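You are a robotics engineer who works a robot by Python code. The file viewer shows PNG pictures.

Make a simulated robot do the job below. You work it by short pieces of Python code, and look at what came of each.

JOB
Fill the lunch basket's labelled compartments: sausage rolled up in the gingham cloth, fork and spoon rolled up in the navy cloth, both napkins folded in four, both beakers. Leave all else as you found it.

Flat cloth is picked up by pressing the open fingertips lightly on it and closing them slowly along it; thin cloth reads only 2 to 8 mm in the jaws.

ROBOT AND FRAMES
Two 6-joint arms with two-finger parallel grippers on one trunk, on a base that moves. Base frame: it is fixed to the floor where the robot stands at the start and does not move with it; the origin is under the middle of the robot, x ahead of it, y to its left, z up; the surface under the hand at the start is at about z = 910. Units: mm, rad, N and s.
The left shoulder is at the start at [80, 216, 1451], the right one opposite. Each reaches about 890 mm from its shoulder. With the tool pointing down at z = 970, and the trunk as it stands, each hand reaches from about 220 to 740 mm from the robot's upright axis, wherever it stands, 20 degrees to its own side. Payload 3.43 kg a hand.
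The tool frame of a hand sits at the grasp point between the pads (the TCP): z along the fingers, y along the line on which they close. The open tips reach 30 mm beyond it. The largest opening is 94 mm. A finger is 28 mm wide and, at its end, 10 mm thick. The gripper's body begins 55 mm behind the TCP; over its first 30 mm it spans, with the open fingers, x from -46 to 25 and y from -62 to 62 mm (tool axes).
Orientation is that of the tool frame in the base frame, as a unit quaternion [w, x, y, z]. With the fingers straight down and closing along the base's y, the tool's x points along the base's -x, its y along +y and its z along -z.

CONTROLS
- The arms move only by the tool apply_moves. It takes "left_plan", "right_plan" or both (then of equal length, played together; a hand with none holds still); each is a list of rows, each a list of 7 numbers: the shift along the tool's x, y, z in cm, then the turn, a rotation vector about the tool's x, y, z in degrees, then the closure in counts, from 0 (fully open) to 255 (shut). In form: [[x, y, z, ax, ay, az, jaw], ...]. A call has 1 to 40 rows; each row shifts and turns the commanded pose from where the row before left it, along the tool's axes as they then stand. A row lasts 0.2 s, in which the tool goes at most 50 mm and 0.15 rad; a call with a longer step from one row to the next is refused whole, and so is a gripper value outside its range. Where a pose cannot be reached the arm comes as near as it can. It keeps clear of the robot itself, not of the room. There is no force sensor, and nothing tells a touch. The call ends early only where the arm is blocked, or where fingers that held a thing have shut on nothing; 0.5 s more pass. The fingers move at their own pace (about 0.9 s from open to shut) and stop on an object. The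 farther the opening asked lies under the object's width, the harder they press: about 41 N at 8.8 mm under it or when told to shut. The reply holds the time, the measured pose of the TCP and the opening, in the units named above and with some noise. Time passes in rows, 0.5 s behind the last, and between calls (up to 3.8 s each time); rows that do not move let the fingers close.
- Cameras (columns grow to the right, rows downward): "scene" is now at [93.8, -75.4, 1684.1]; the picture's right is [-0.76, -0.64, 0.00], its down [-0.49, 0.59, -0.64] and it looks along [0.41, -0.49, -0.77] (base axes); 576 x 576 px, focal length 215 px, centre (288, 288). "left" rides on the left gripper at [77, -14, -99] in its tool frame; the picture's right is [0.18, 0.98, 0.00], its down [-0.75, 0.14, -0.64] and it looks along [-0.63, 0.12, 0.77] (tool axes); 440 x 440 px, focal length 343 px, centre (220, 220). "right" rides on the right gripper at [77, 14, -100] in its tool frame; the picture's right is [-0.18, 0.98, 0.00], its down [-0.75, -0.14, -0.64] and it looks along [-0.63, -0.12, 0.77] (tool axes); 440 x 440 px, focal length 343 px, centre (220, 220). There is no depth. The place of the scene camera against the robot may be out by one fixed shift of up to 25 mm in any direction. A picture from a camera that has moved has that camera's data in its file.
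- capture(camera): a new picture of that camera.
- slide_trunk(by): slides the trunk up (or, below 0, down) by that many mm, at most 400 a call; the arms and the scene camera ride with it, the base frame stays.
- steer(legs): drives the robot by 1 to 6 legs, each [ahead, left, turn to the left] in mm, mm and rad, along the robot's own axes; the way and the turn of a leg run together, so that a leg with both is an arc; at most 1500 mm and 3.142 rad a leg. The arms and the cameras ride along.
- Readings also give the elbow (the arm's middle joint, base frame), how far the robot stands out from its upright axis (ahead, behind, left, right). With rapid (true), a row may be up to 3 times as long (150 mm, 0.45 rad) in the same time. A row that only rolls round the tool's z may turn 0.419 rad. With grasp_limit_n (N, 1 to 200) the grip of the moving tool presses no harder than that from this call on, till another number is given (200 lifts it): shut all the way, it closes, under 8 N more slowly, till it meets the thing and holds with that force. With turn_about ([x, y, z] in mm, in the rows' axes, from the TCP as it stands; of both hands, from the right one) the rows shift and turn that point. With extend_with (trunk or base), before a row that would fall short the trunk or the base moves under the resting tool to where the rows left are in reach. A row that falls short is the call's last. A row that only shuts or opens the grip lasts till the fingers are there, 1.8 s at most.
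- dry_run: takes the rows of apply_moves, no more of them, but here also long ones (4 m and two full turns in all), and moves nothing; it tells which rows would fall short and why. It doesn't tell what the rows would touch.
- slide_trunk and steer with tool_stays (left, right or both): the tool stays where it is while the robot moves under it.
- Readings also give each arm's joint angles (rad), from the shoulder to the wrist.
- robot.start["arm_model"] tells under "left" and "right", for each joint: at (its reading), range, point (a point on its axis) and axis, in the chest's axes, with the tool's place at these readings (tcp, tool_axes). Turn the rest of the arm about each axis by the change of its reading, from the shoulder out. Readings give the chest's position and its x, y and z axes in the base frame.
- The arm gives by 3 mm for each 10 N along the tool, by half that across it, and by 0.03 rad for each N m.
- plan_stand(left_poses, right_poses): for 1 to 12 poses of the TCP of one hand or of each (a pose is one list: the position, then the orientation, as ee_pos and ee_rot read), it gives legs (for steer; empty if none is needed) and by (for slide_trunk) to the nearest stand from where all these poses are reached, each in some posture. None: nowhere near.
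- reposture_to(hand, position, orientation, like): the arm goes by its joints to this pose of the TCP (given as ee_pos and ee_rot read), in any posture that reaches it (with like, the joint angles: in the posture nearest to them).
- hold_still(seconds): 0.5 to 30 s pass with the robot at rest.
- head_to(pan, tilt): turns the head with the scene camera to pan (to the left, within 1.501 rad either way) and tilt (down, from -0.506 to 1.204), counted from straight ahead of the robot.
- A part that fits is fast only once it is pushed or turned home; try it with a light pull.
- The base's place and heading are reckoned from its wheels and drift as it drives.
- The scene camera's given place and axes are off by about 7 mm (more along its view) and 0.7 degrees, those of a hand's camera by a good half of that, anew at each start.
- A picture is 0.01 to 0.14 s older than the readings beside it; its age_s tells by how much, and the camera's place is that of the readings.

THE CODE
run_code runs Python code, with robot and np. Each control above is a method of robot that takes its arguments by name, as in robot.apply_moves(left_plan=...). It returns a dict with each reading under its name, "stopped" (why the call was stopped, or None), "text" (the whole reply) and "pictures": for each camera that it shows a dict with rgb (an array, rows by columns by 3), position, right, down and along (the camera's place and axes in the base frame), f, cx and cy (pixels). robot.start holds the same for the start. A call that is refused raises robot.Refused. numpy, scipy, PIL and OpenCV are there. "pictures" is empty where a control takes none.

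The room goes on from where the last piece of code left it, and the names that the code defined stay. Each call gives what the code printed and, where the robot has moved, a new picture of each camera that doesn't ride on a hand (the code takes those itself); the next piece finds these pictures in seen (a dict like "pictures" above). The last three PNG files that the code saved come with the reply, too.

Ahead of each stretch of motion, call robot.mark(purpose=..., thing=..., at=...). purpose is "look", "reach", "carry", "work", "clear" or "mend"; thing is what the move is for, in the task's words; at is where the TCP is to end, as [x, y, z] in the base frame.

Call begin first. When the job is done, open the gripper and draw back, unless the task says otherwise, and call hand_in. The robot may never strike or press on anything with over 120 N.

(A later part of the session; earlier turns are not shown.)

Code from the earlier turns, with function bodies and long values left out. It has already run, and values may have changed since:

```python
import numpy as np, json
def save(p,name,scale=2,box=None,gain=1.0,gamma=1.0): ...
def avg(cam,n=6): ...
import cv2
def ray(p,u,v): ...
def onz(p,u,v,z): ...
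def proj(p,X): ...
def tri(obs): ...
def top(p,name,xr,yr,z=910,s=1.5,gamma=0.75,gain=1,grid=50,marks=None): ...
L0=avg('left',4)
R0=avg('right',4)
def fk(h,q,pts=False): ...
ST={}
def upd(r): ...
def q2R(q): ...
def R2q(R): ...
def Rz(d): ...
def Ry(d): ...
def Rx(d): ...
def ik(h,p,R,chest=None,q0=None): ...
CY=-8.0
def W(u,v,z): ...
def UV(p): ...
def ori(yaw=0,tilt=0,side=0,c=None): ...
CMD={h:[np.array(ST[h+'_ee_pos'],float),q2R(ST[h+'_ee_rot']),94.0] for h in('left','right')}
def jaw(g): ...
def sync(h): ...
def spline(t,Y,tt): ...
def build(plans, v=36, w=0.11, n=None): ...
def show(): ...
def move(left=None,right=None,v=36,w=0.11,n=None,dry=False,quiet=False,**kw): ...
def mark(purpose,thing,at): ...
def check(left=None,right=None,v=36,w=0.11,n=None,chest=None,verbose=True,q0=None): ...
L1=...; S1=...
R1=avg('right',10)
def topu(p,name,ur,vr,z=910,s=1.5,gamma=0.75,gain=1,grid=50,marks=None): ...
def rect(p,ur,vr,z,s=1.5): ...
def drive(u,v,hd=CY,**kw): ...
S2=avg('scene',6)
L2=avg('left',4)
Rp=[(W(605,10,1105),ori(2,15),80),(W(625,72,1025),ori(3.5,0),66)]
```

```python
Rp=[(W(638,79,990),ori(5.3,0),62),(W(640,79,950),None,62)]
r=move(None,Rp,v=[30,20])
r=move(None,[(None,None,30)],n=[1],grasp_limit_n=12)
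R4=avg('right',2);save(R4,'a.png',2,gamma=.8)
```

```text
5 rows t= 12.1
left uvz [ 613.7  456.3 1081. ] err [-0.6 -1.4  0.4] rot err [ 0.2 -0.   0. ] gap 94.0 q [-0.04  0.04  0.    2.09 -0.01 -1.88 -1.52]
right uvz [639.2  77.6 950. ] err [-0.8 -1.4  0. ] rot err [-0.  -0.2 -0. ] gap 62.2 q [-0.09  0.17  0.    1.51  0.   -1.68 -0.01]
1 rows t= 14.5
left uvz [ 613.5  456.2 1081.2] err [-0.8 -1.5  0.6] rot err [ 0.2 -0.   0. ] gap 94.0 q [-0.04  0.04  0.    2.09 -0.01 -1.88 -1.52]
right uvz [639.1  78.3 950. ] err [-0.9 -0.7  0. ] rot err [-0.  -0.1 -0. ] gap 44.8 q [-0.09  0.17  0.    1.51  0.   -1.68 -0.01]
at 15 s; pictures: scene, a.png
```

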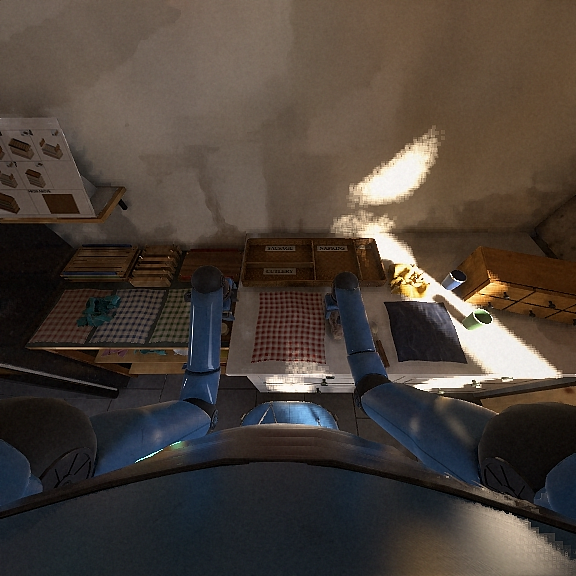

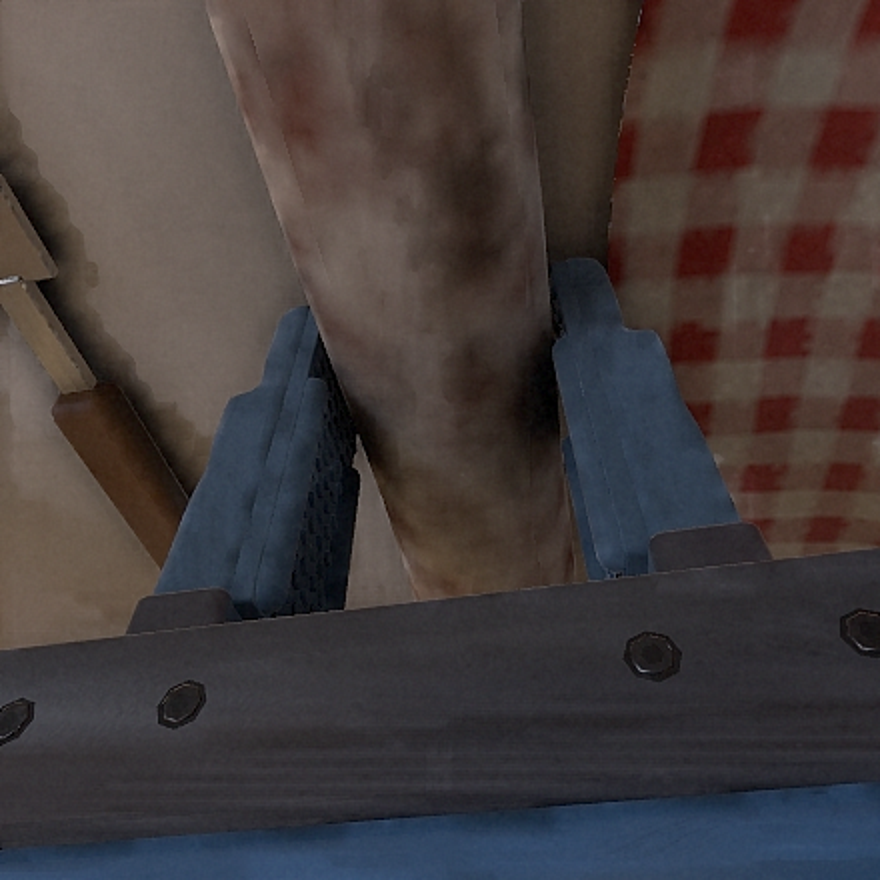

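```python
mark("carry","sausage onto the gingham cloth",W(647,252,953))
Rp=[(W(640,88,985),ori(12,0)),(W(645,235,985),ori(84,0)),(W(647,252,965),ori(90,0)),(W(647,252,953),None)]
if check(None,Rp):
    r=move(None,Rp,v=[25,30,20,8],w=0.125)
    R5=avg('right',2);save(R5,'a.png',2,gamma=.8);L5=avg('left',2);save(L5,'b.png',2,gamma=.8)
    S5=avg('scene',4);topu(S5,'c.png',(380,900),(-50,520),s=1.6)
```

```text
right 16 rows; bad [] [] qmin [-0.46  0.18  0.    1.29  0.   -1.79 -1.11] qmax [-0.09  0.34  0.    1.6   0.   -1.63 -0.01] maxstep 0.1 elbow zmin 1156
17 rows t= 18.3
left uvz [ 613.7  456.3 1081. ] err [-0.6 -1.4  0.4] rot err [ 0.2 -0.   0. ] gap 94.0 q [-0.04  0.04  0.    2.09 -0.01 -1.88 -1.52]
right uvz [646.4 251.1 953.9] err [-0.6 -0.9  0.9] rot err [ 0.1 -0.1 -0. ] gap 44.4 q [-0.46  0.33  0.    1.3   0.   -1.63 -1.12]
at 18 s; pictures: scene, a.png, b.png, c.png
```

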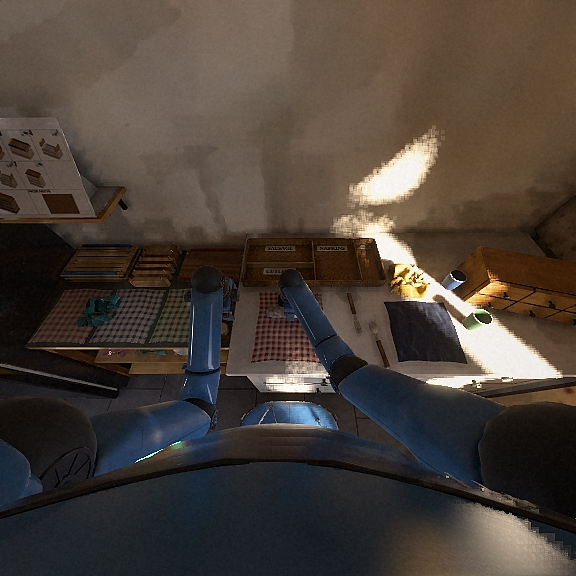

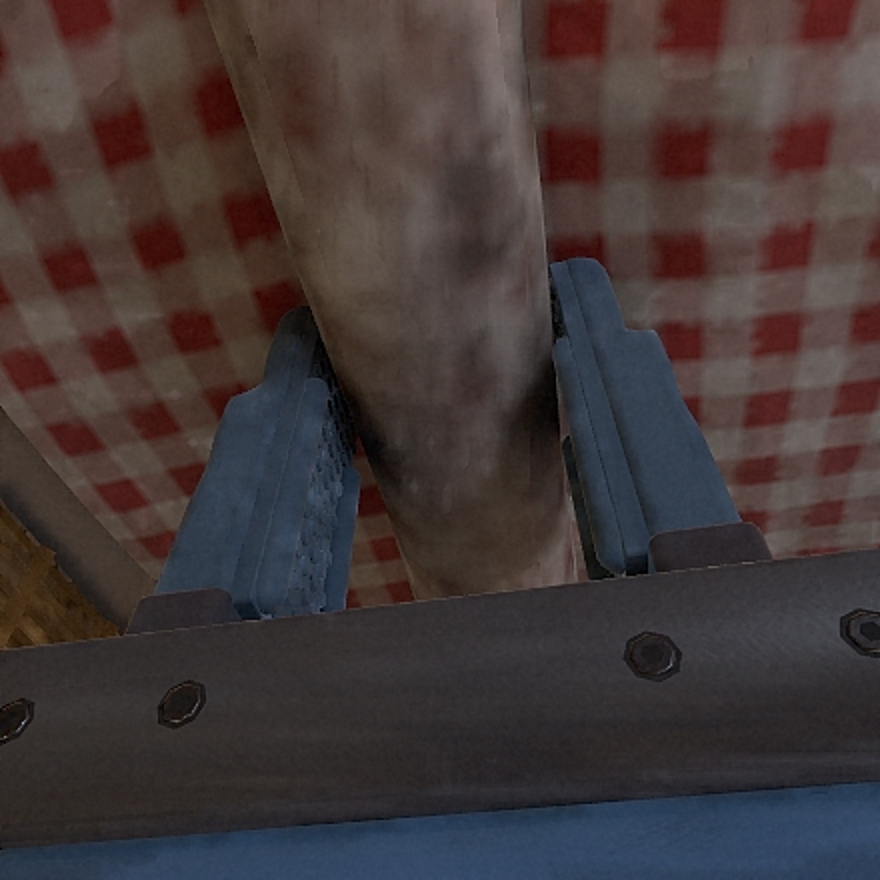

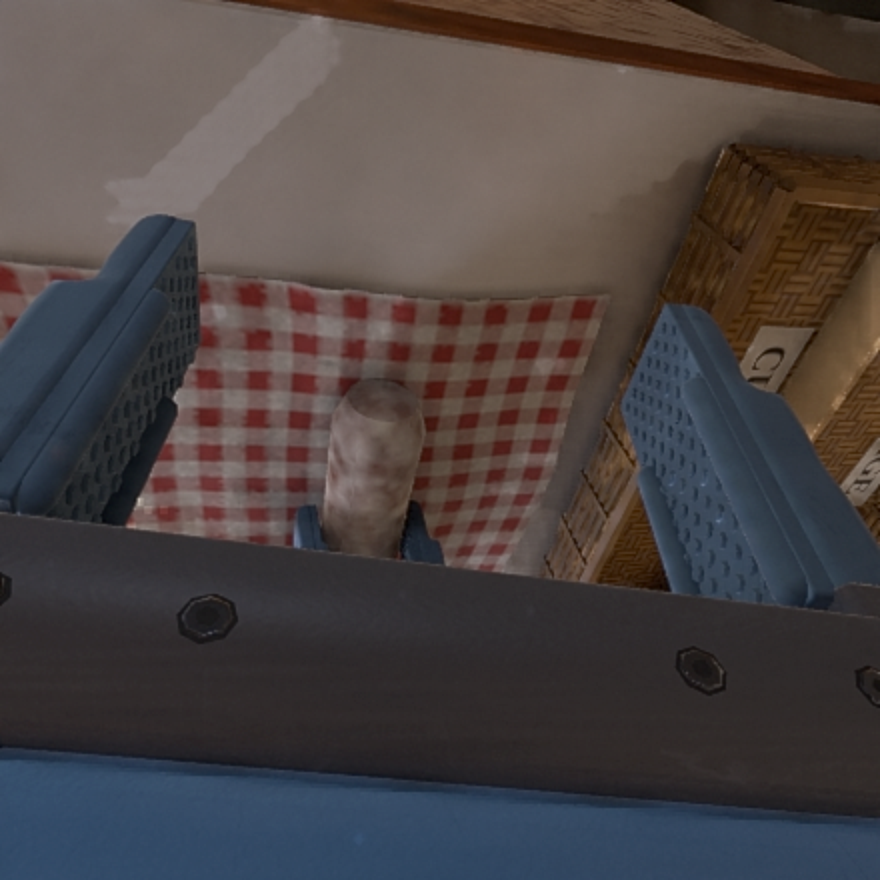

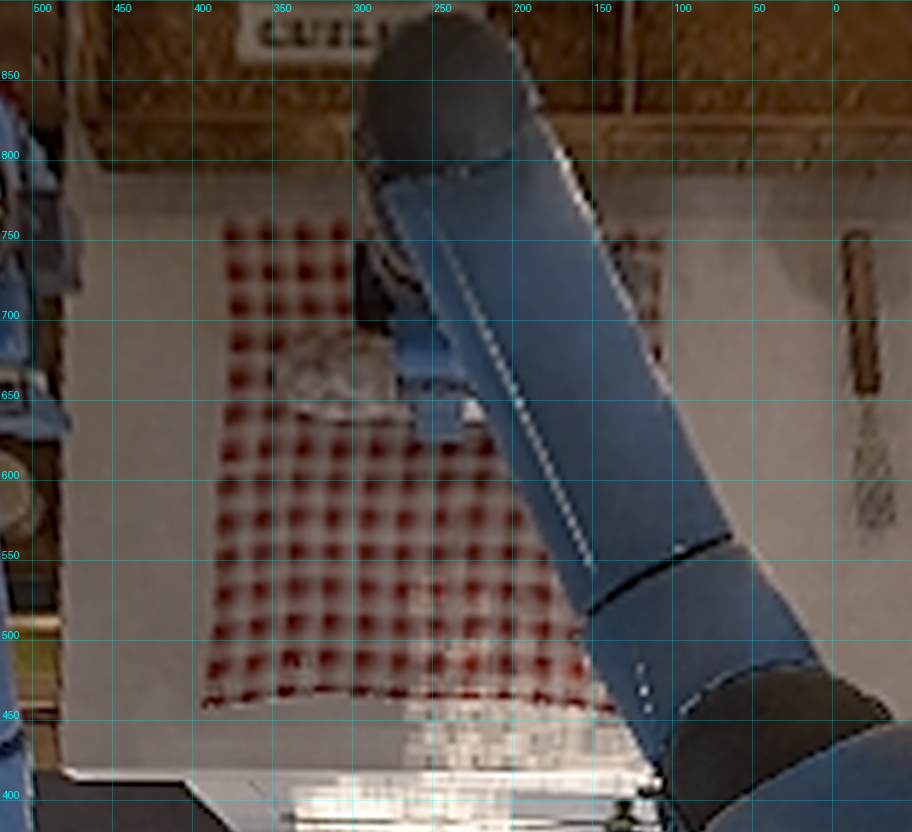

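```python
mark("clear","sausage",W(650,245,1005))
r=move(None,[(None,None,60)],n=[2],quiet=True)
mark("reach","far edge of the gingham cloth",W(734,168,975))
Rp=[(W(648,250,998),None,60),(W(715,180,1000),ori(90,0),36),(W(734,168,978),None,30)]
Lp=[(W(640,440,1060),ori(-90,8),80),(W(715,355,1005),ori(-90,0),40),(W(734,338,978),None,30)]
if check(Lp,Rp):
    r=move(Lp,Rp,v=[25,32,20])
    R6=avg('right',3);L6=avg('left',3);save(R6,'a.png',2,gamma=.8)
    topu(R6,'b.png',(620,820),(100,320),z=912,s=4,grid=20);topu(L6,'c.png',(620,820),(190,410),z=912,s=4,grid=20)
```

```text
left 8 rows; bad [] [] qmin [-0.25  0.04  0.    1.1  -0.01 -1.9  -1.53] qmax [-0.04  0.51  0.    2.08 -0.   -1.61 -1.31] maxstep 0.17 elbow zmin 1146
right 8 rows; bad [] [] qmin [-0.46  0.34  0.    1.1   0.   -1.77 -1.33] qmax [-0.25  0.51  0.    1.43  0.   -1.61 -1.11] maxstep 0.08 elbow zmin 1177
8 rows t= 22.2
left uvz [733.3 336.4 978.3] err [-0.7 -1.6  0.3] rot err [ 0.1 -0.1 -0.1] gap 30.0 q [-0.26  0.51  0.    1.1  -0.   -1.61 -1.31]
right uvz [733.4 166.9 978.3] err [-0.6 -1.1  0.3] rot err [ 0.1  0.1 -0. ] gap 41.8 q [-0.24  0.51  0.    1.1   0.   -1.61 -1.33]
at 22 s; pictures: scene, a.png, b.png, c.png
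```

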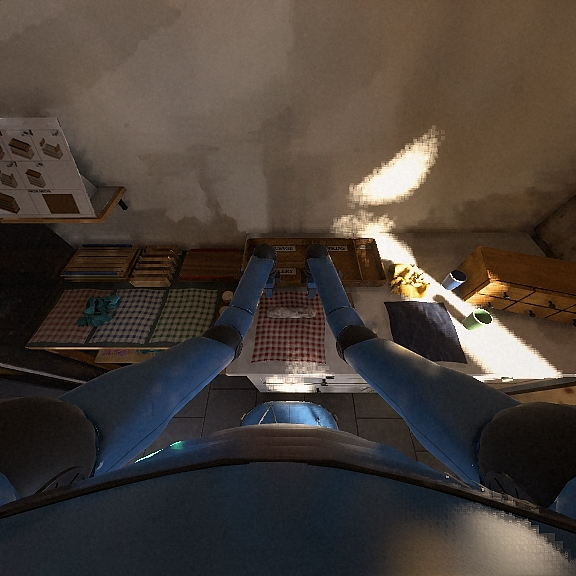

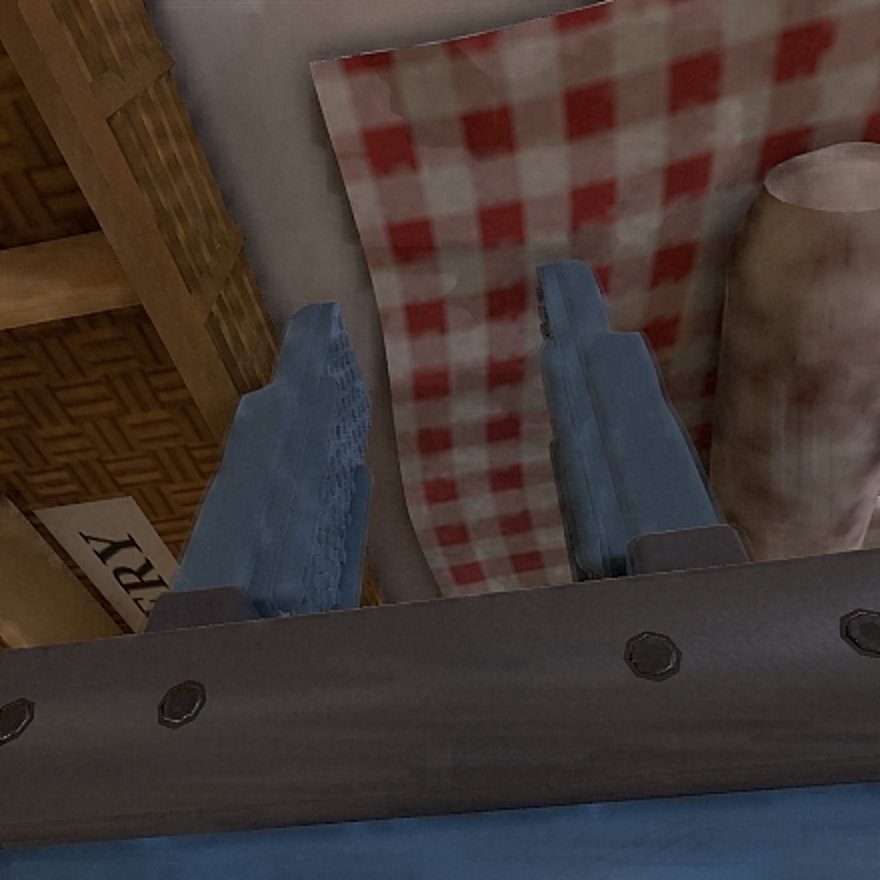

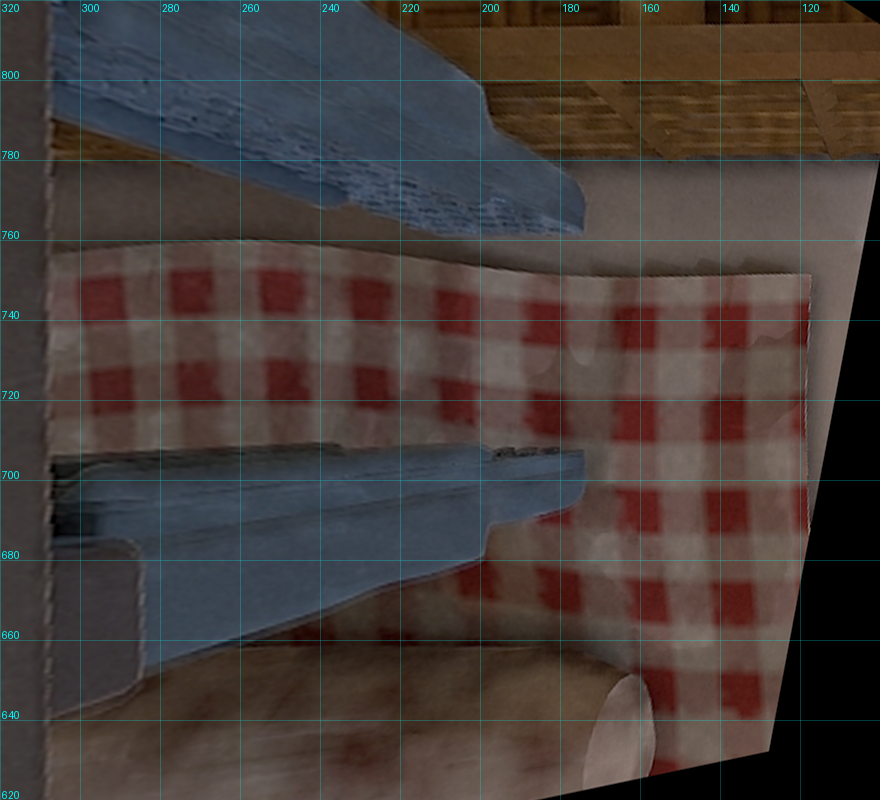

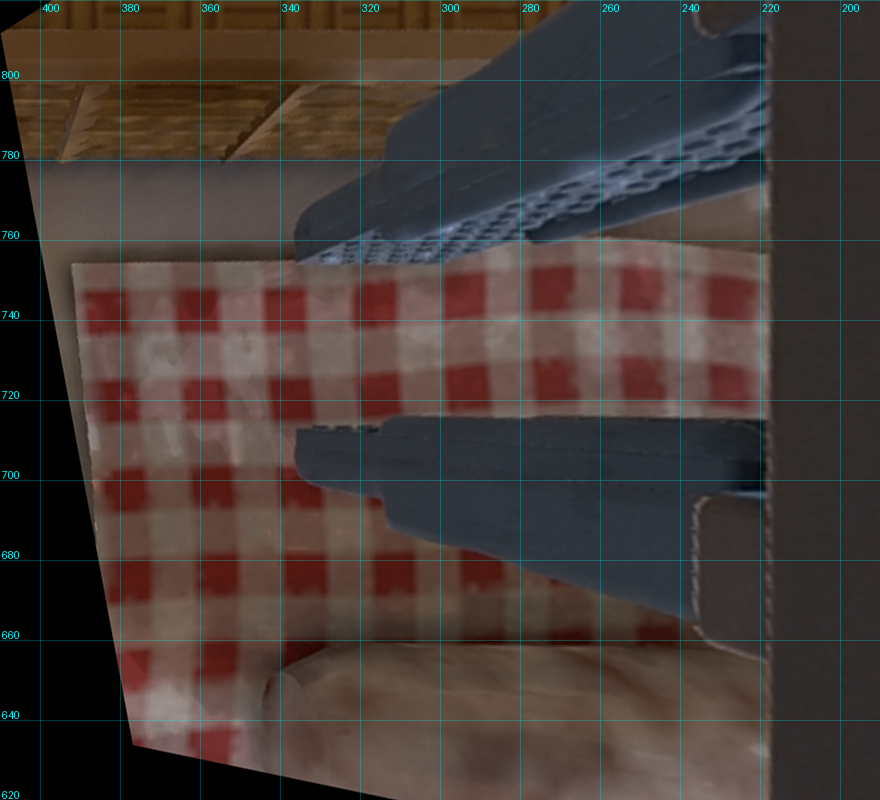

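```python
r=move([(W(733.5,338,950),None,30),(W(733.5,338,940),None,30)],[(W(730,168,950),None,30),(W(730,168,940),None,30)],v=[20,5],grasp_limit_n=200)
R7=avg('right',2);L7=avg('left',2);save(R7,'a.png',2,gamma=.8);save(L7,'b.png',2,gamma=.8)
```

```text
4 rows t= 23.9
left uvz [732.8 336.8 941.6] err [-0.7 -1.2  1.6] rot err [ 0.1 -0.2 -0.1] gap 30.0 q [-0.26  0.53  0.    0.96 -0.   -1.48 -1.31]
right uvz [729.  167.1 941.6] err [-1.  -0.9  1.6] rot err [ 0.2 -0.  -0. ] gap 29.6 q [-0.25  0.51  0.    0.98  0.   -1.49 -1.33]
at 24 s; pictures: scene, a.png, b.png
```

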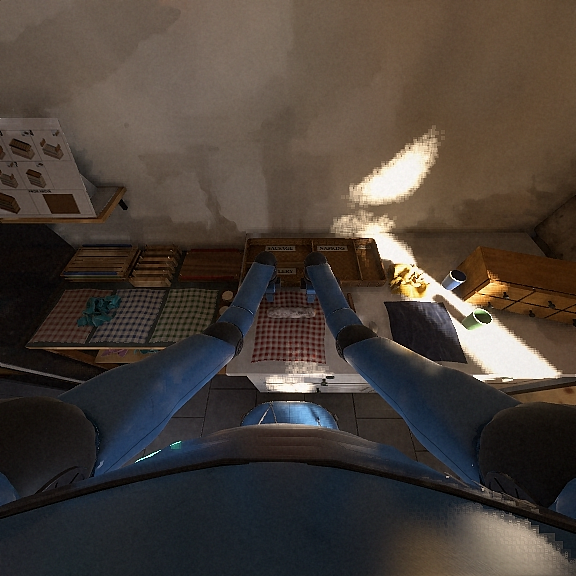

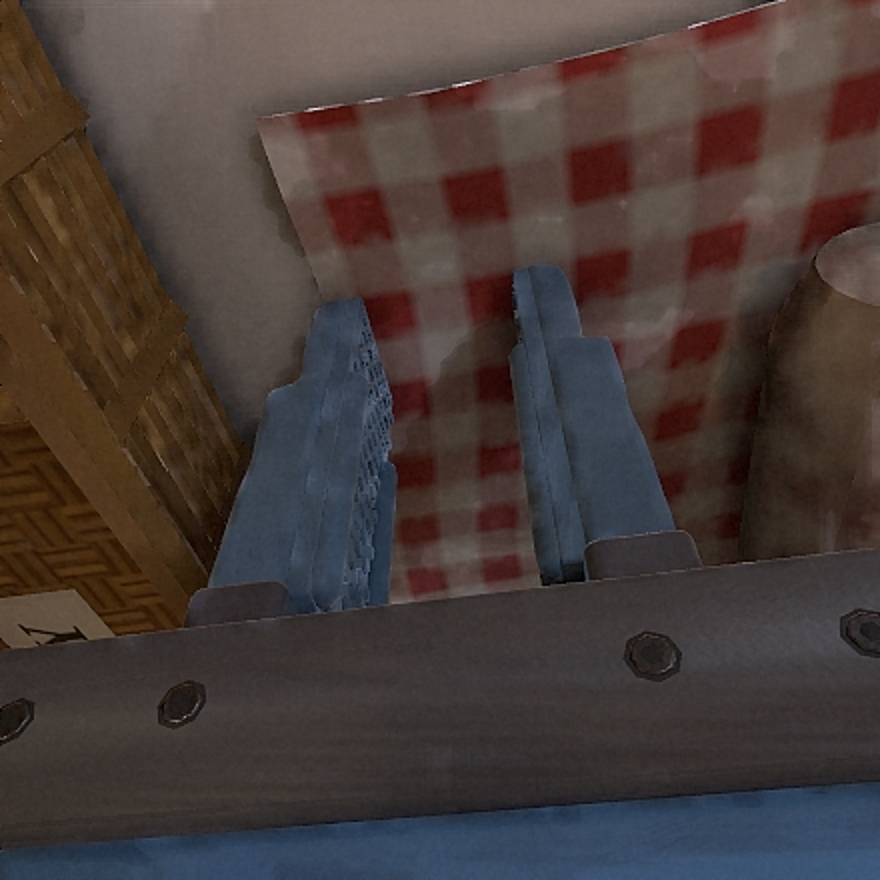

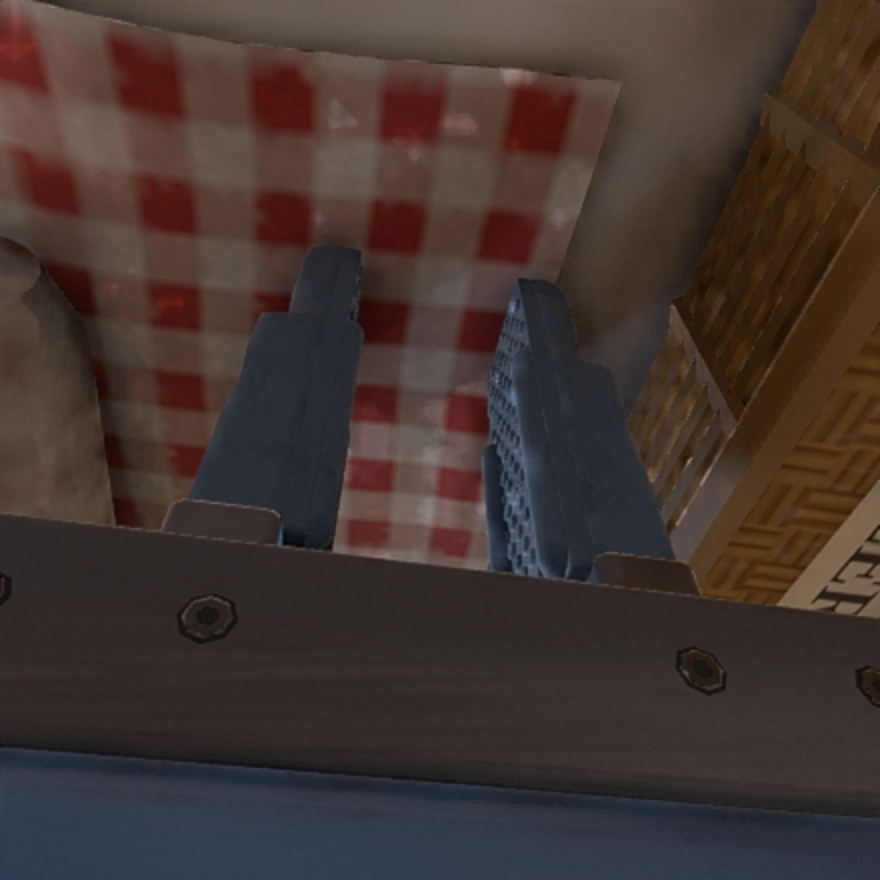

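```python
mark("work","roll the sausage up in the gingham cloth",W(720,168,940))
r=move([(W(721,338,940),None,0)],[(W(717.5,168,940),None,0)],n=[7])
R8=avg('right',2);L8=avg('left',2);save(R8,'a.png',2,gamma=.8);save(L8,'b.png',2,gamma=.8)
```

```text
7 rows t= 25.6
left uvz [720.9 336.4 941.8] err [-0.1 -1.6  1.8] rot err [-0.2 -0.3 -0.1] gap 0.0 q [-0.26  0.48  0.    1.04  0.   -1.51 -1.3 ]
right uvz [716.8 167.6 941.6] err [-0.7 -0.4  1.6] rot err [ 0.1 -0.3 -0. ] gap 7.8 q [-0.25  0.46  0.    1.06  0.   -1.52 -1.33]
at 26 s; pictures: scene, a.png, b.png
```

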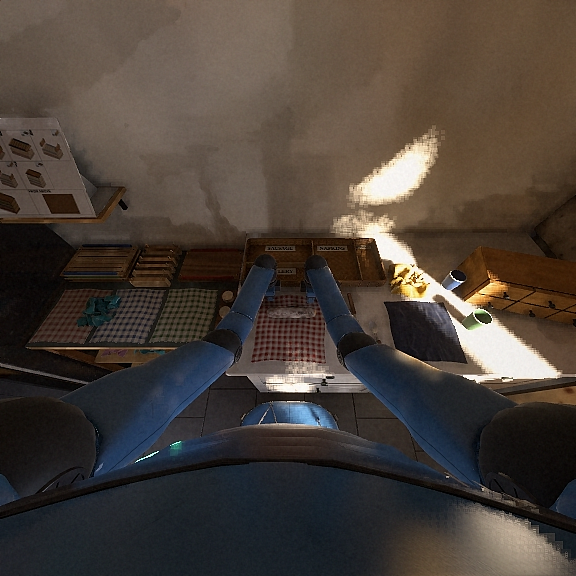

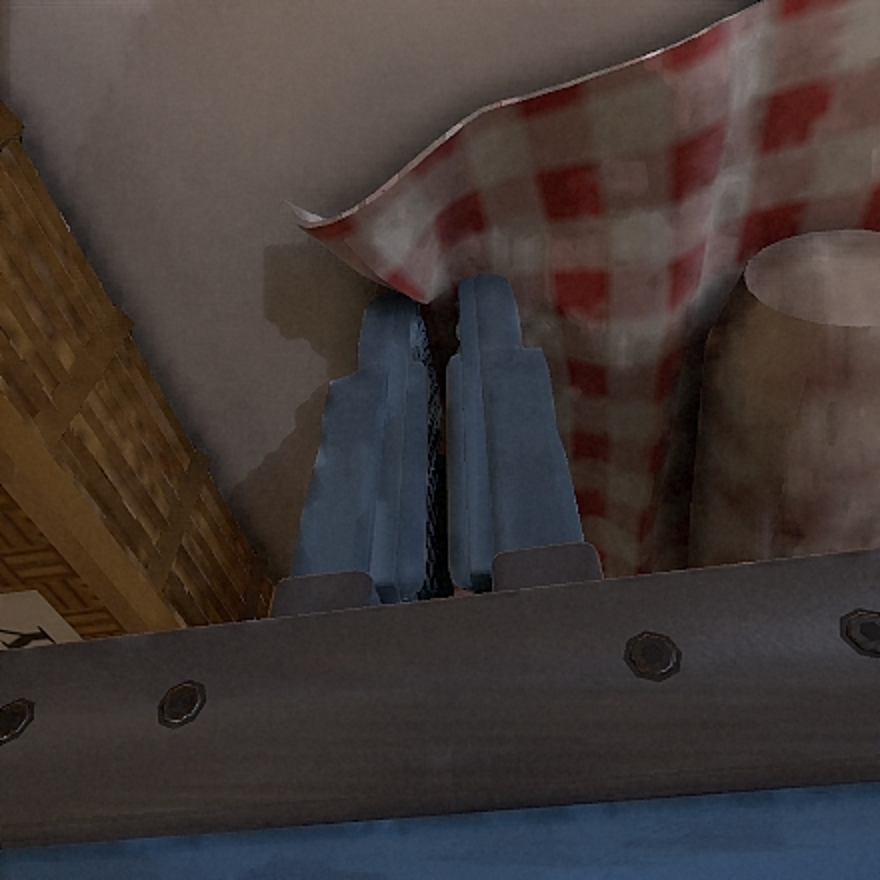

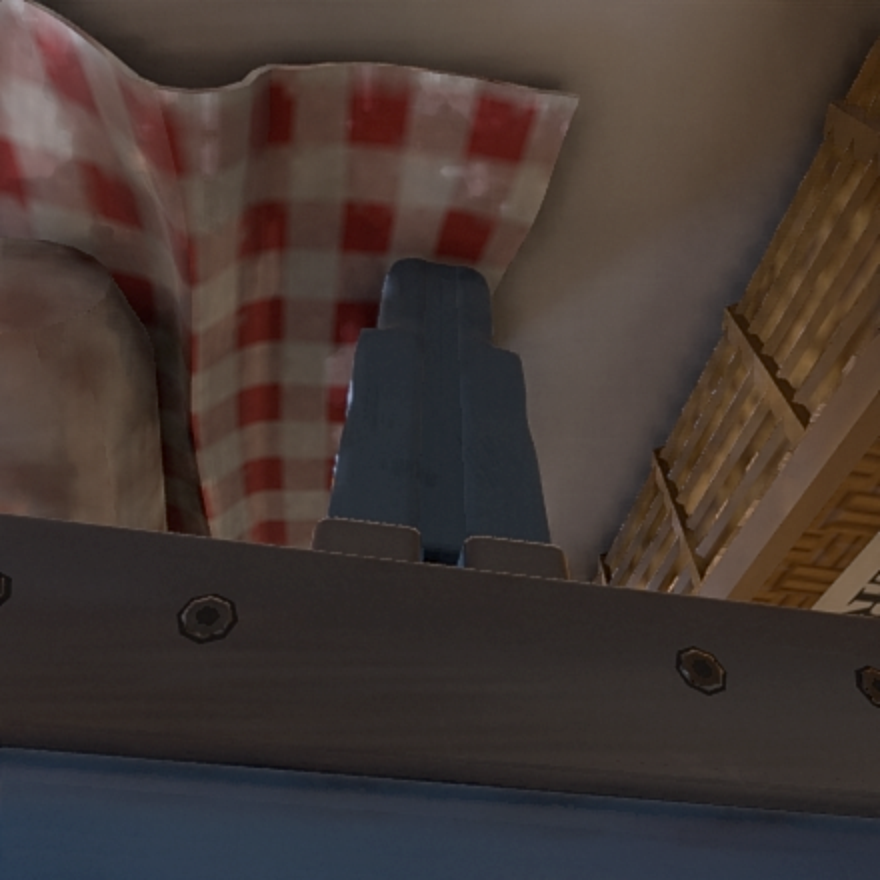

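```python
R8=avg('right',3);L8=avg('left',3)
topu(R8,'a.png',(620,800),(100,260),z=912,s=5,grid=20);topu(L8,'b.png',(620,800),(250,410),z=912,s=5,grid=20)
S8=avg('scene',6);save(S8,'c.png',10,box=(245,270,335,370),gamma=.7)
r=robot.capture(camera='left');print(r['text'])
```

```text
taken
at 26 s; pictures: a.png, b.png, c.png
```

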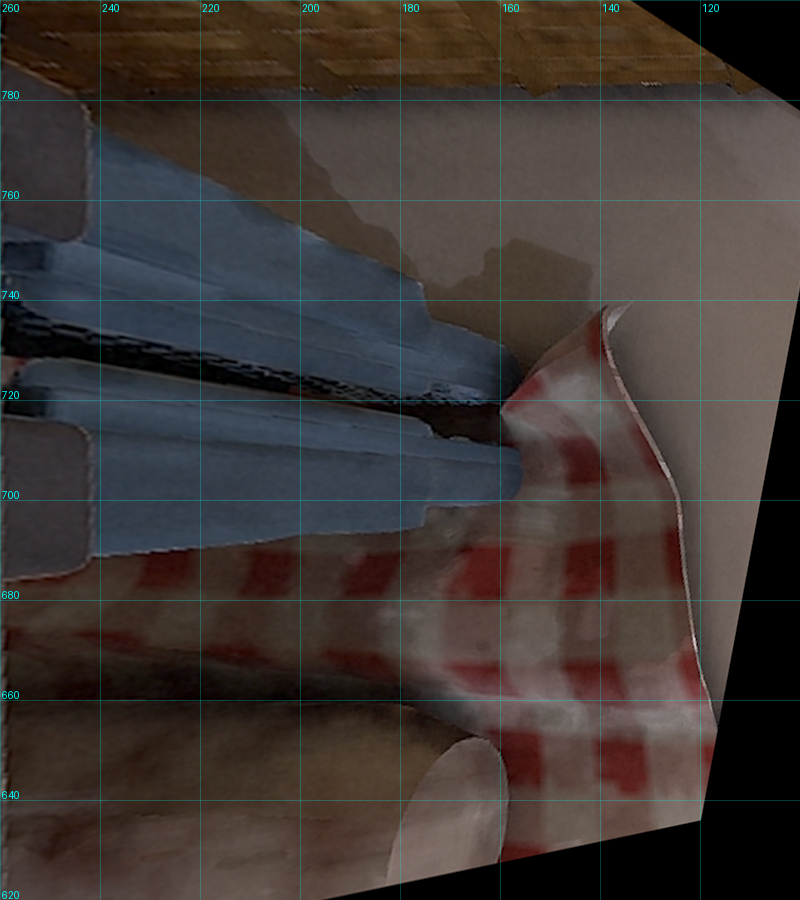

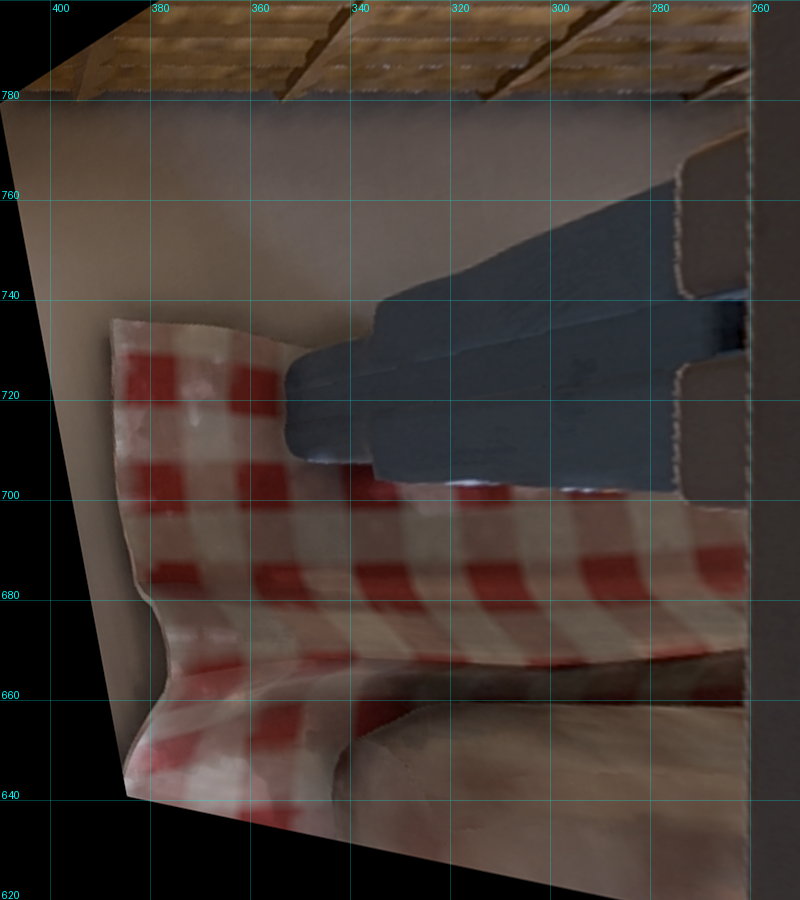

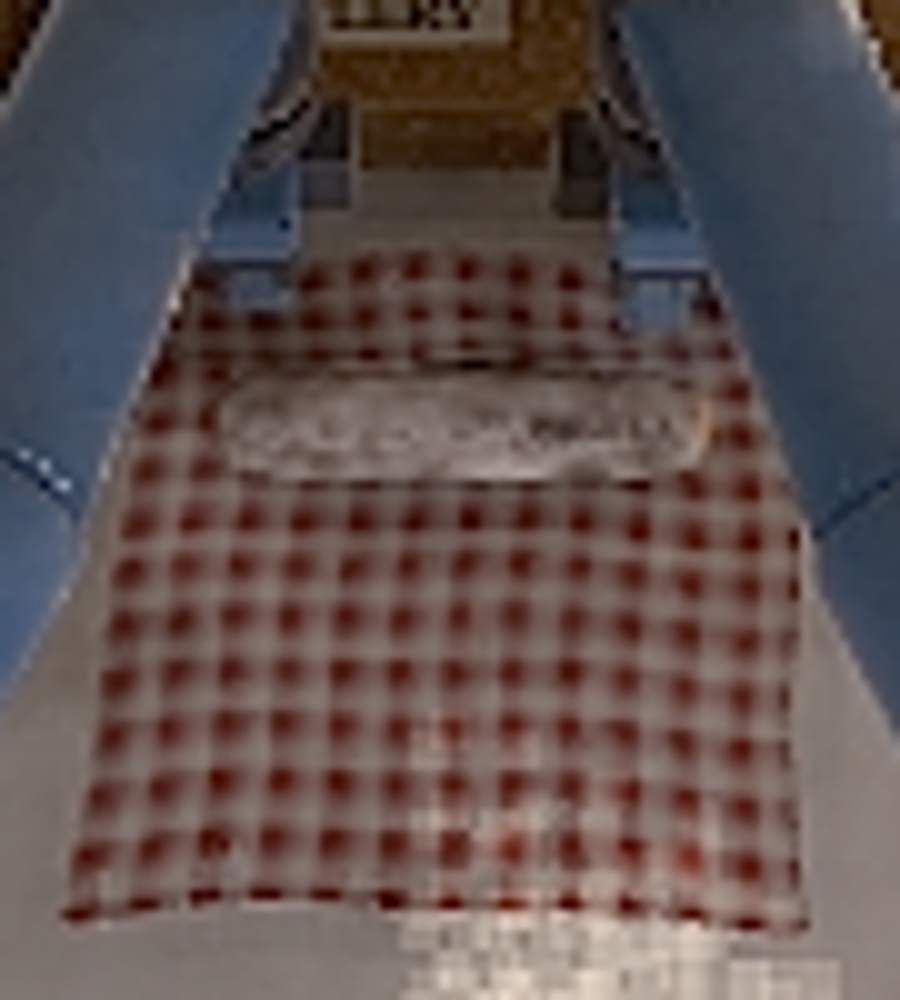

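```python
mark("mend","left grip on the gingham cloth's edge",W(727,338,939))
r=move([(W(727,338,940.3),None,43),(W(727,338,938.6),ori(-90,0.5),43)],None,n=[4,2])
L9=avg('left',3);topu(L9,'b.png',(620,800),(250,410),z=912,s=5,grid=20)
```

```text
6 rows t= 27.0
left uvz [726.  336.2 941.6] err [-1.  -1.8  3. ] rot err [ 0.2 -0.  -0.3] gap 42.5 q [-0.26  0.5   0.    1.   -0.   -1.49 -1.31]
right uvz [716.  167.7 941.6] err [-1.5 -0.3  1.6] rot err [ 0.1 -0.3 -0. ] gap 7.8 q [-0.25  0.46  0.    1.06  0.   -1.52 -1.33]
at 27 s; pictures: scene, b.png
```

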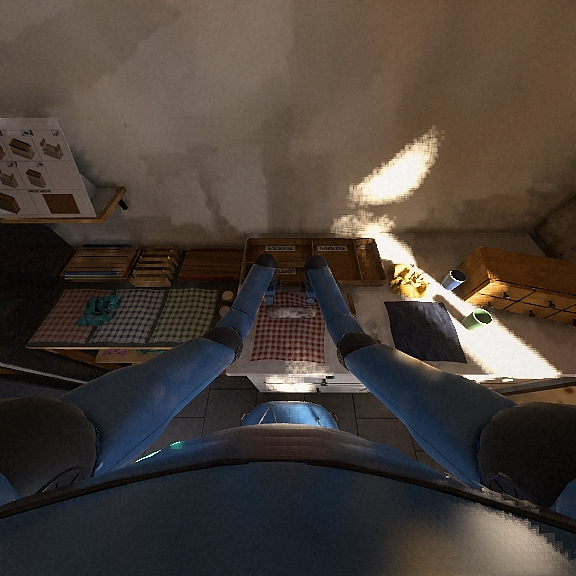

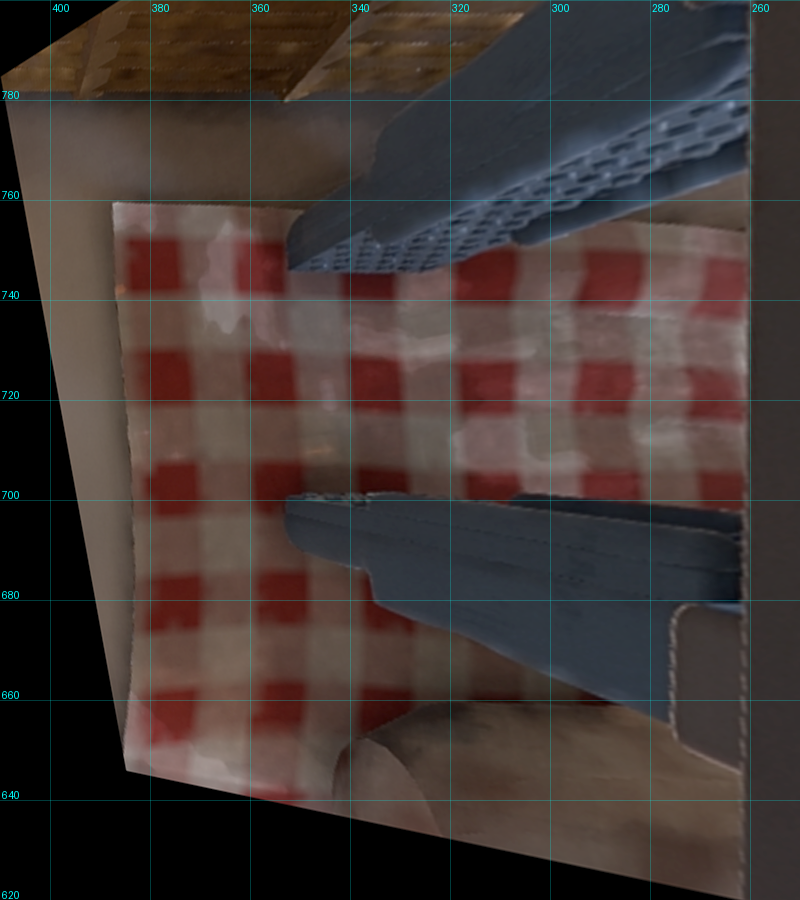

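```python
r=move([(W(711,338,938.6),None,0)],None,n=[10])
L9=avg('left',3);save(L9,'b.png',2,gamma=.8)
```

```text
10 rows t= 30.0
left uvz [711.5 336.3 941.6] err [ 0.5 -1.7  3. ] rot err [-0.1 -0.1 -0.2] gap 2.2 q [-0.27  0.44  0.    1.09 -0.   -1.52 -1.3 ]
right uvz [716.1 167.6 941.6] err [-1.4 -0.4  1.6] rot err [ 0.2 -0.2 -0. ] gap 7.8 q [-0.25  0.46  0.    1.06  0.   -1.52 -1.33]
at 30 s; pictures: scene, b.png
```

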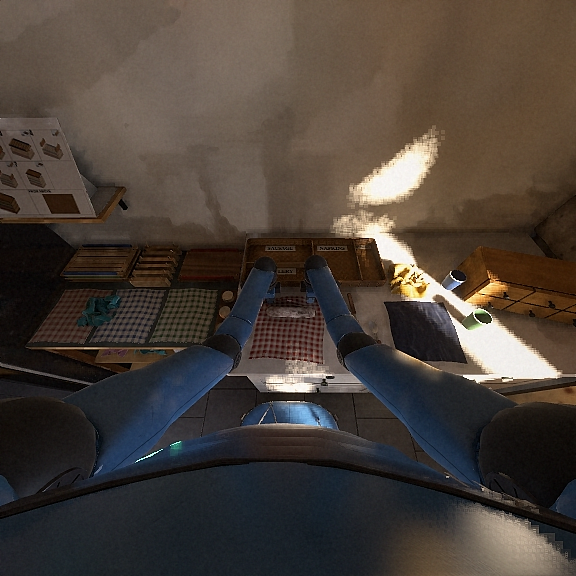

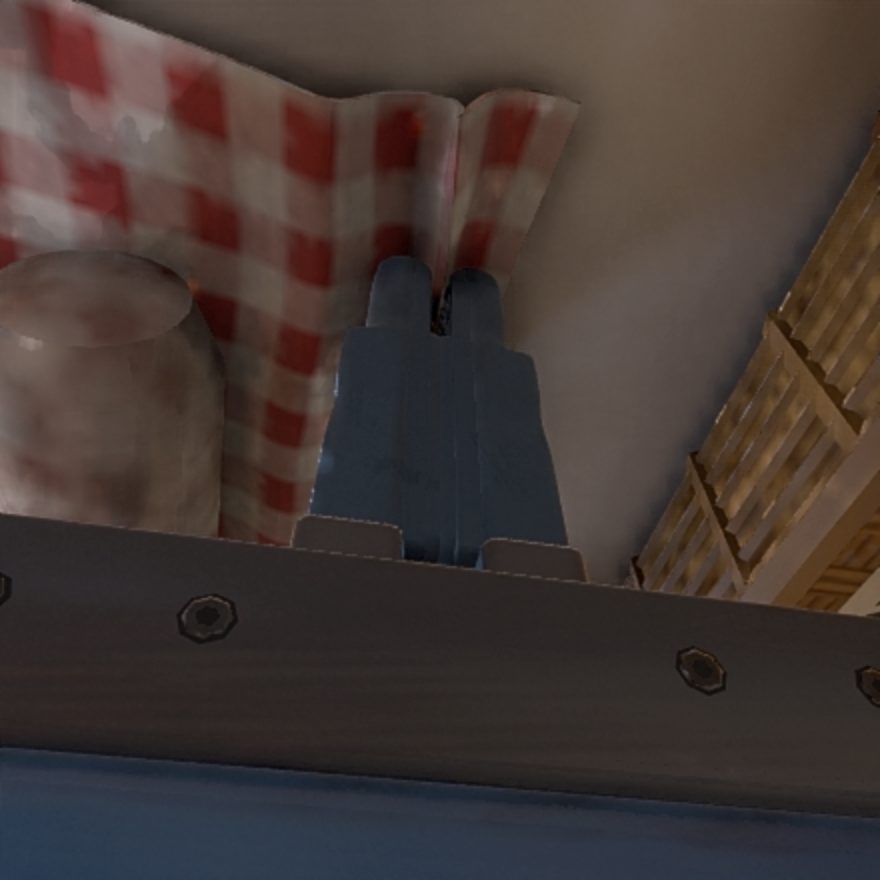

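```python
def tip(u,v,z,R,g=None): return (W(u,v,z)-30*R[:,2],R,g)
YAW={'left':-90,'right':90}
def P(h,u,v,z,tilt=0,g=None,dy=0,side=0): return tip(u,v,z,ori(YAW[h]+dy,tilt,side),g)
mark("work","roll the sausage up in the gingham cloth",W(590,168,992))
Lp=[P('left',700,338,943,3),P('left',672,338,968,12),P('left',640,338,973,25),P('left',612,338,967,35)]
Rp=[P('right',708,168,946,3),P('right',676,168,974,12),P('right',638,168,978,25),P('right',604,168,966,35)]
if check(Lp,Rp,v=12):
    r=move(Lp,Rp,v=11)
    R9=avg('right',2);L9=avg('left',2);save(R9,'a.png',2,gamma=.8);save(L9,'b.png',2,gamma=.8)
    S9=avg('scene',6);save(S9,'c.png',10,box=(245,270,335,370),gamma=.7)
```

```text
left 16 rows; bad [] [] qmin [-0.49 -0.19  0.    1.08 -0.3  -1.65 -1.3 ] qmax [-0.27  0.44  0.    1.92 -0.   -1.2  -1.05] maxstep 0.09 elbow zmin 1142
right 16 rows; bad [] [] qmin [-0.47 -0.21  0.    1.04 -0.28 -1.65 -1.32] qmax [-0.25  0.47  0.    1.95  0.   -1.19 -1.07] maxstep 0.09 elbow zmin 1142
STOPPED stopped in row 5 (right hand): the held thing left the tool; the commanded pose is now the measured one
time_s: 31.3
left_ee_pos: [735.6, 237.0, 976.1]
left_ee_rot: [0.021, 0.756, 0.654, 0.02]
left_finger_gap: 2.2
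left_joint angles: [-0.284, 0.353, 0.0, 1.34, -0.019, -1.639, -1.286]
left_elbow: [433.0, 372.0, 1179.0]
right_ee_pos: [719.8, 67.3, 978.9]
right_ee_rot: [0.021, -0.656, 0.754, -0.021]
right_finger_gap: 0.0
right_joint angles: [-0.262, 0.372, 0.0, 1.319, -0.01, -1.634, -1.316]
right_elbow: [390.0, 31.0, 1182.0]
left joints allow a turn about the tool's z of: [1.571, -4.189]
right joints allow a turn about the tool's z of: [4.189, -1.571]
trunk travel left (down, up): [-838.0, 2.0]
robot x, y, heading: [176.6, 241.0, -0.144]
stands out: [610.0, 370.0, 350.0, 380.0]
chest position: [177.3, 236.7, 1506.1]
chest axes: [[0.9893, -0.146, 0.0], [0.146, 0.9893, 0.0001], [0.0, -0.0001, 1.0]]
head pan, tilt: [0.0, 1.0]
stopped in row 5 (right hand): the held thing left the tool; the commanded pose is now the measured one
left uvz [695.5 337.1 976.1] err [100.7  -0.9 -15.5] rot err [ 4.6 31.3 -0.2] gap 2.2 q [-0.28  0.35  0.    1.34 -0.02 -1.64 -1.29]
right uvz [703.4 166.8 978.9] err [116.6  -1.2 -11.7] rot err [ 4.6 31.3  0.1] gap 0.0 q [-0.26  0.37  0.    1.32 -0.01 -1.63 -1.32]
18 rows t= 31.3
left uvz [695.5 337.1 976.1] err [0. 0. 0.] rot err [0. 0. 0.] gap 2.2 q [-0.28  0.35  0.    1.34 -0.02 -1.64 -1.29]
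right uvz [703.4 166.8 978.9] err [0. 0. 0.] rot err [0. 0. 0.] gap 0.0 q [-0.26  0.37  0.    1.32 -0.01 -1.63 -1.32]
at 31 s; pictures: scene, a.png, b.png, c.png
```

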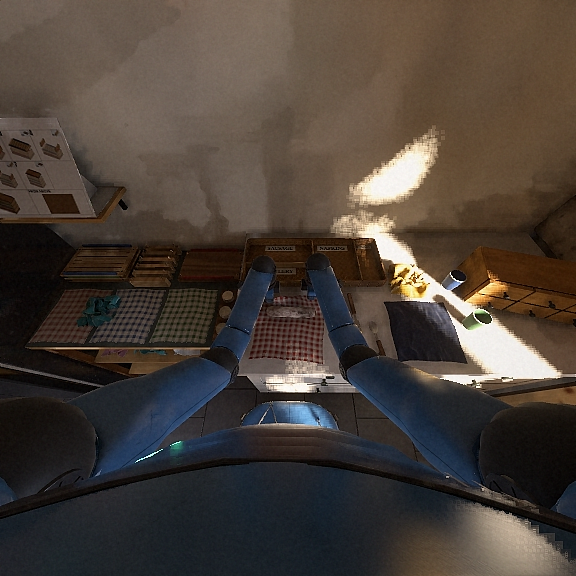

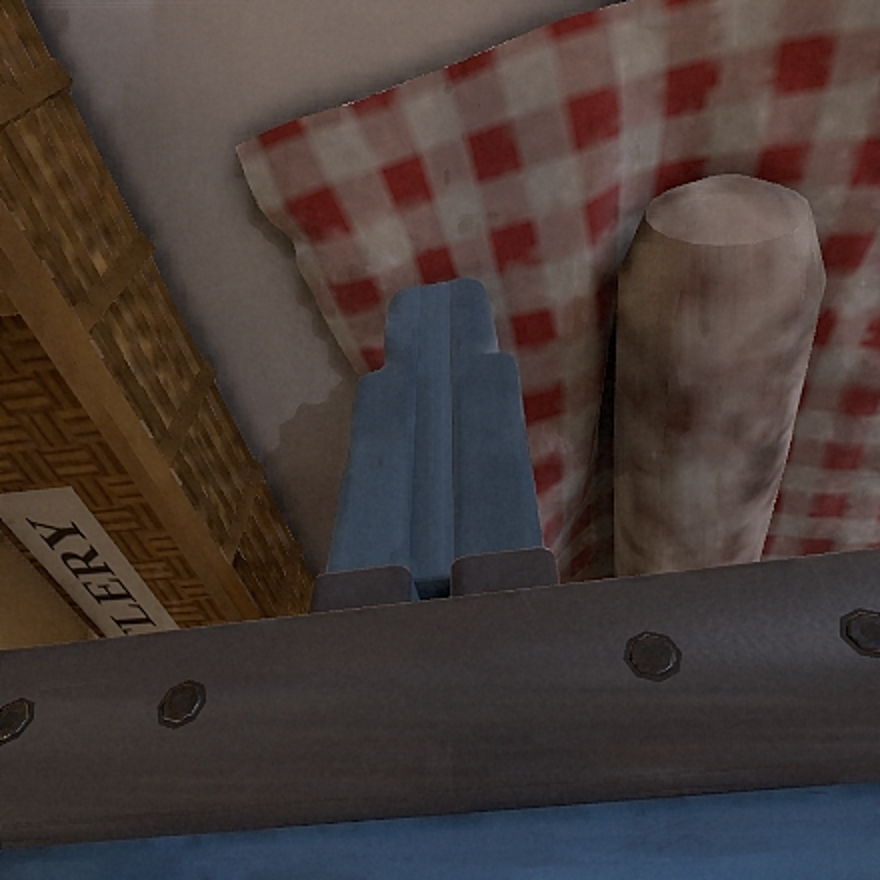

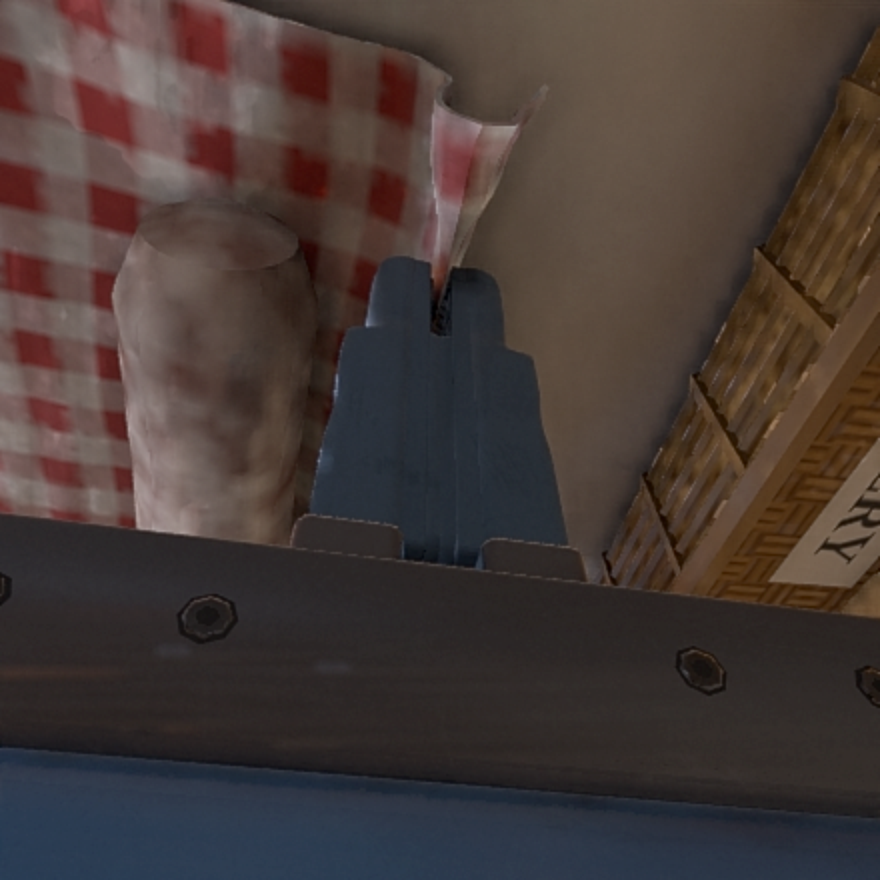

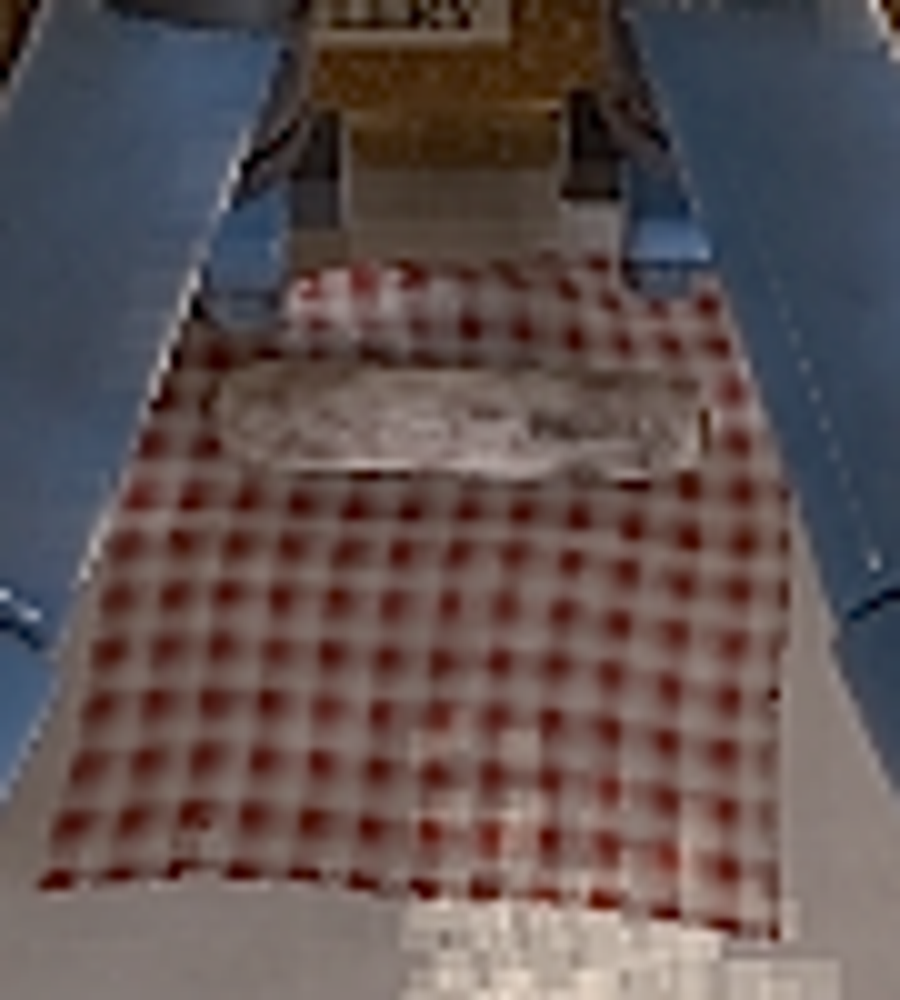

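```python
R9=avg('right',3)
topu(R9,'a.png',(600,800),(100,280),z=913,s=4.5,grid=20)
topu(S9,'b.png',(420,820),(60,440),z=912,s=2.5,grid=50)
```

```text
at 31 s; pictures: a.png, b.png
```

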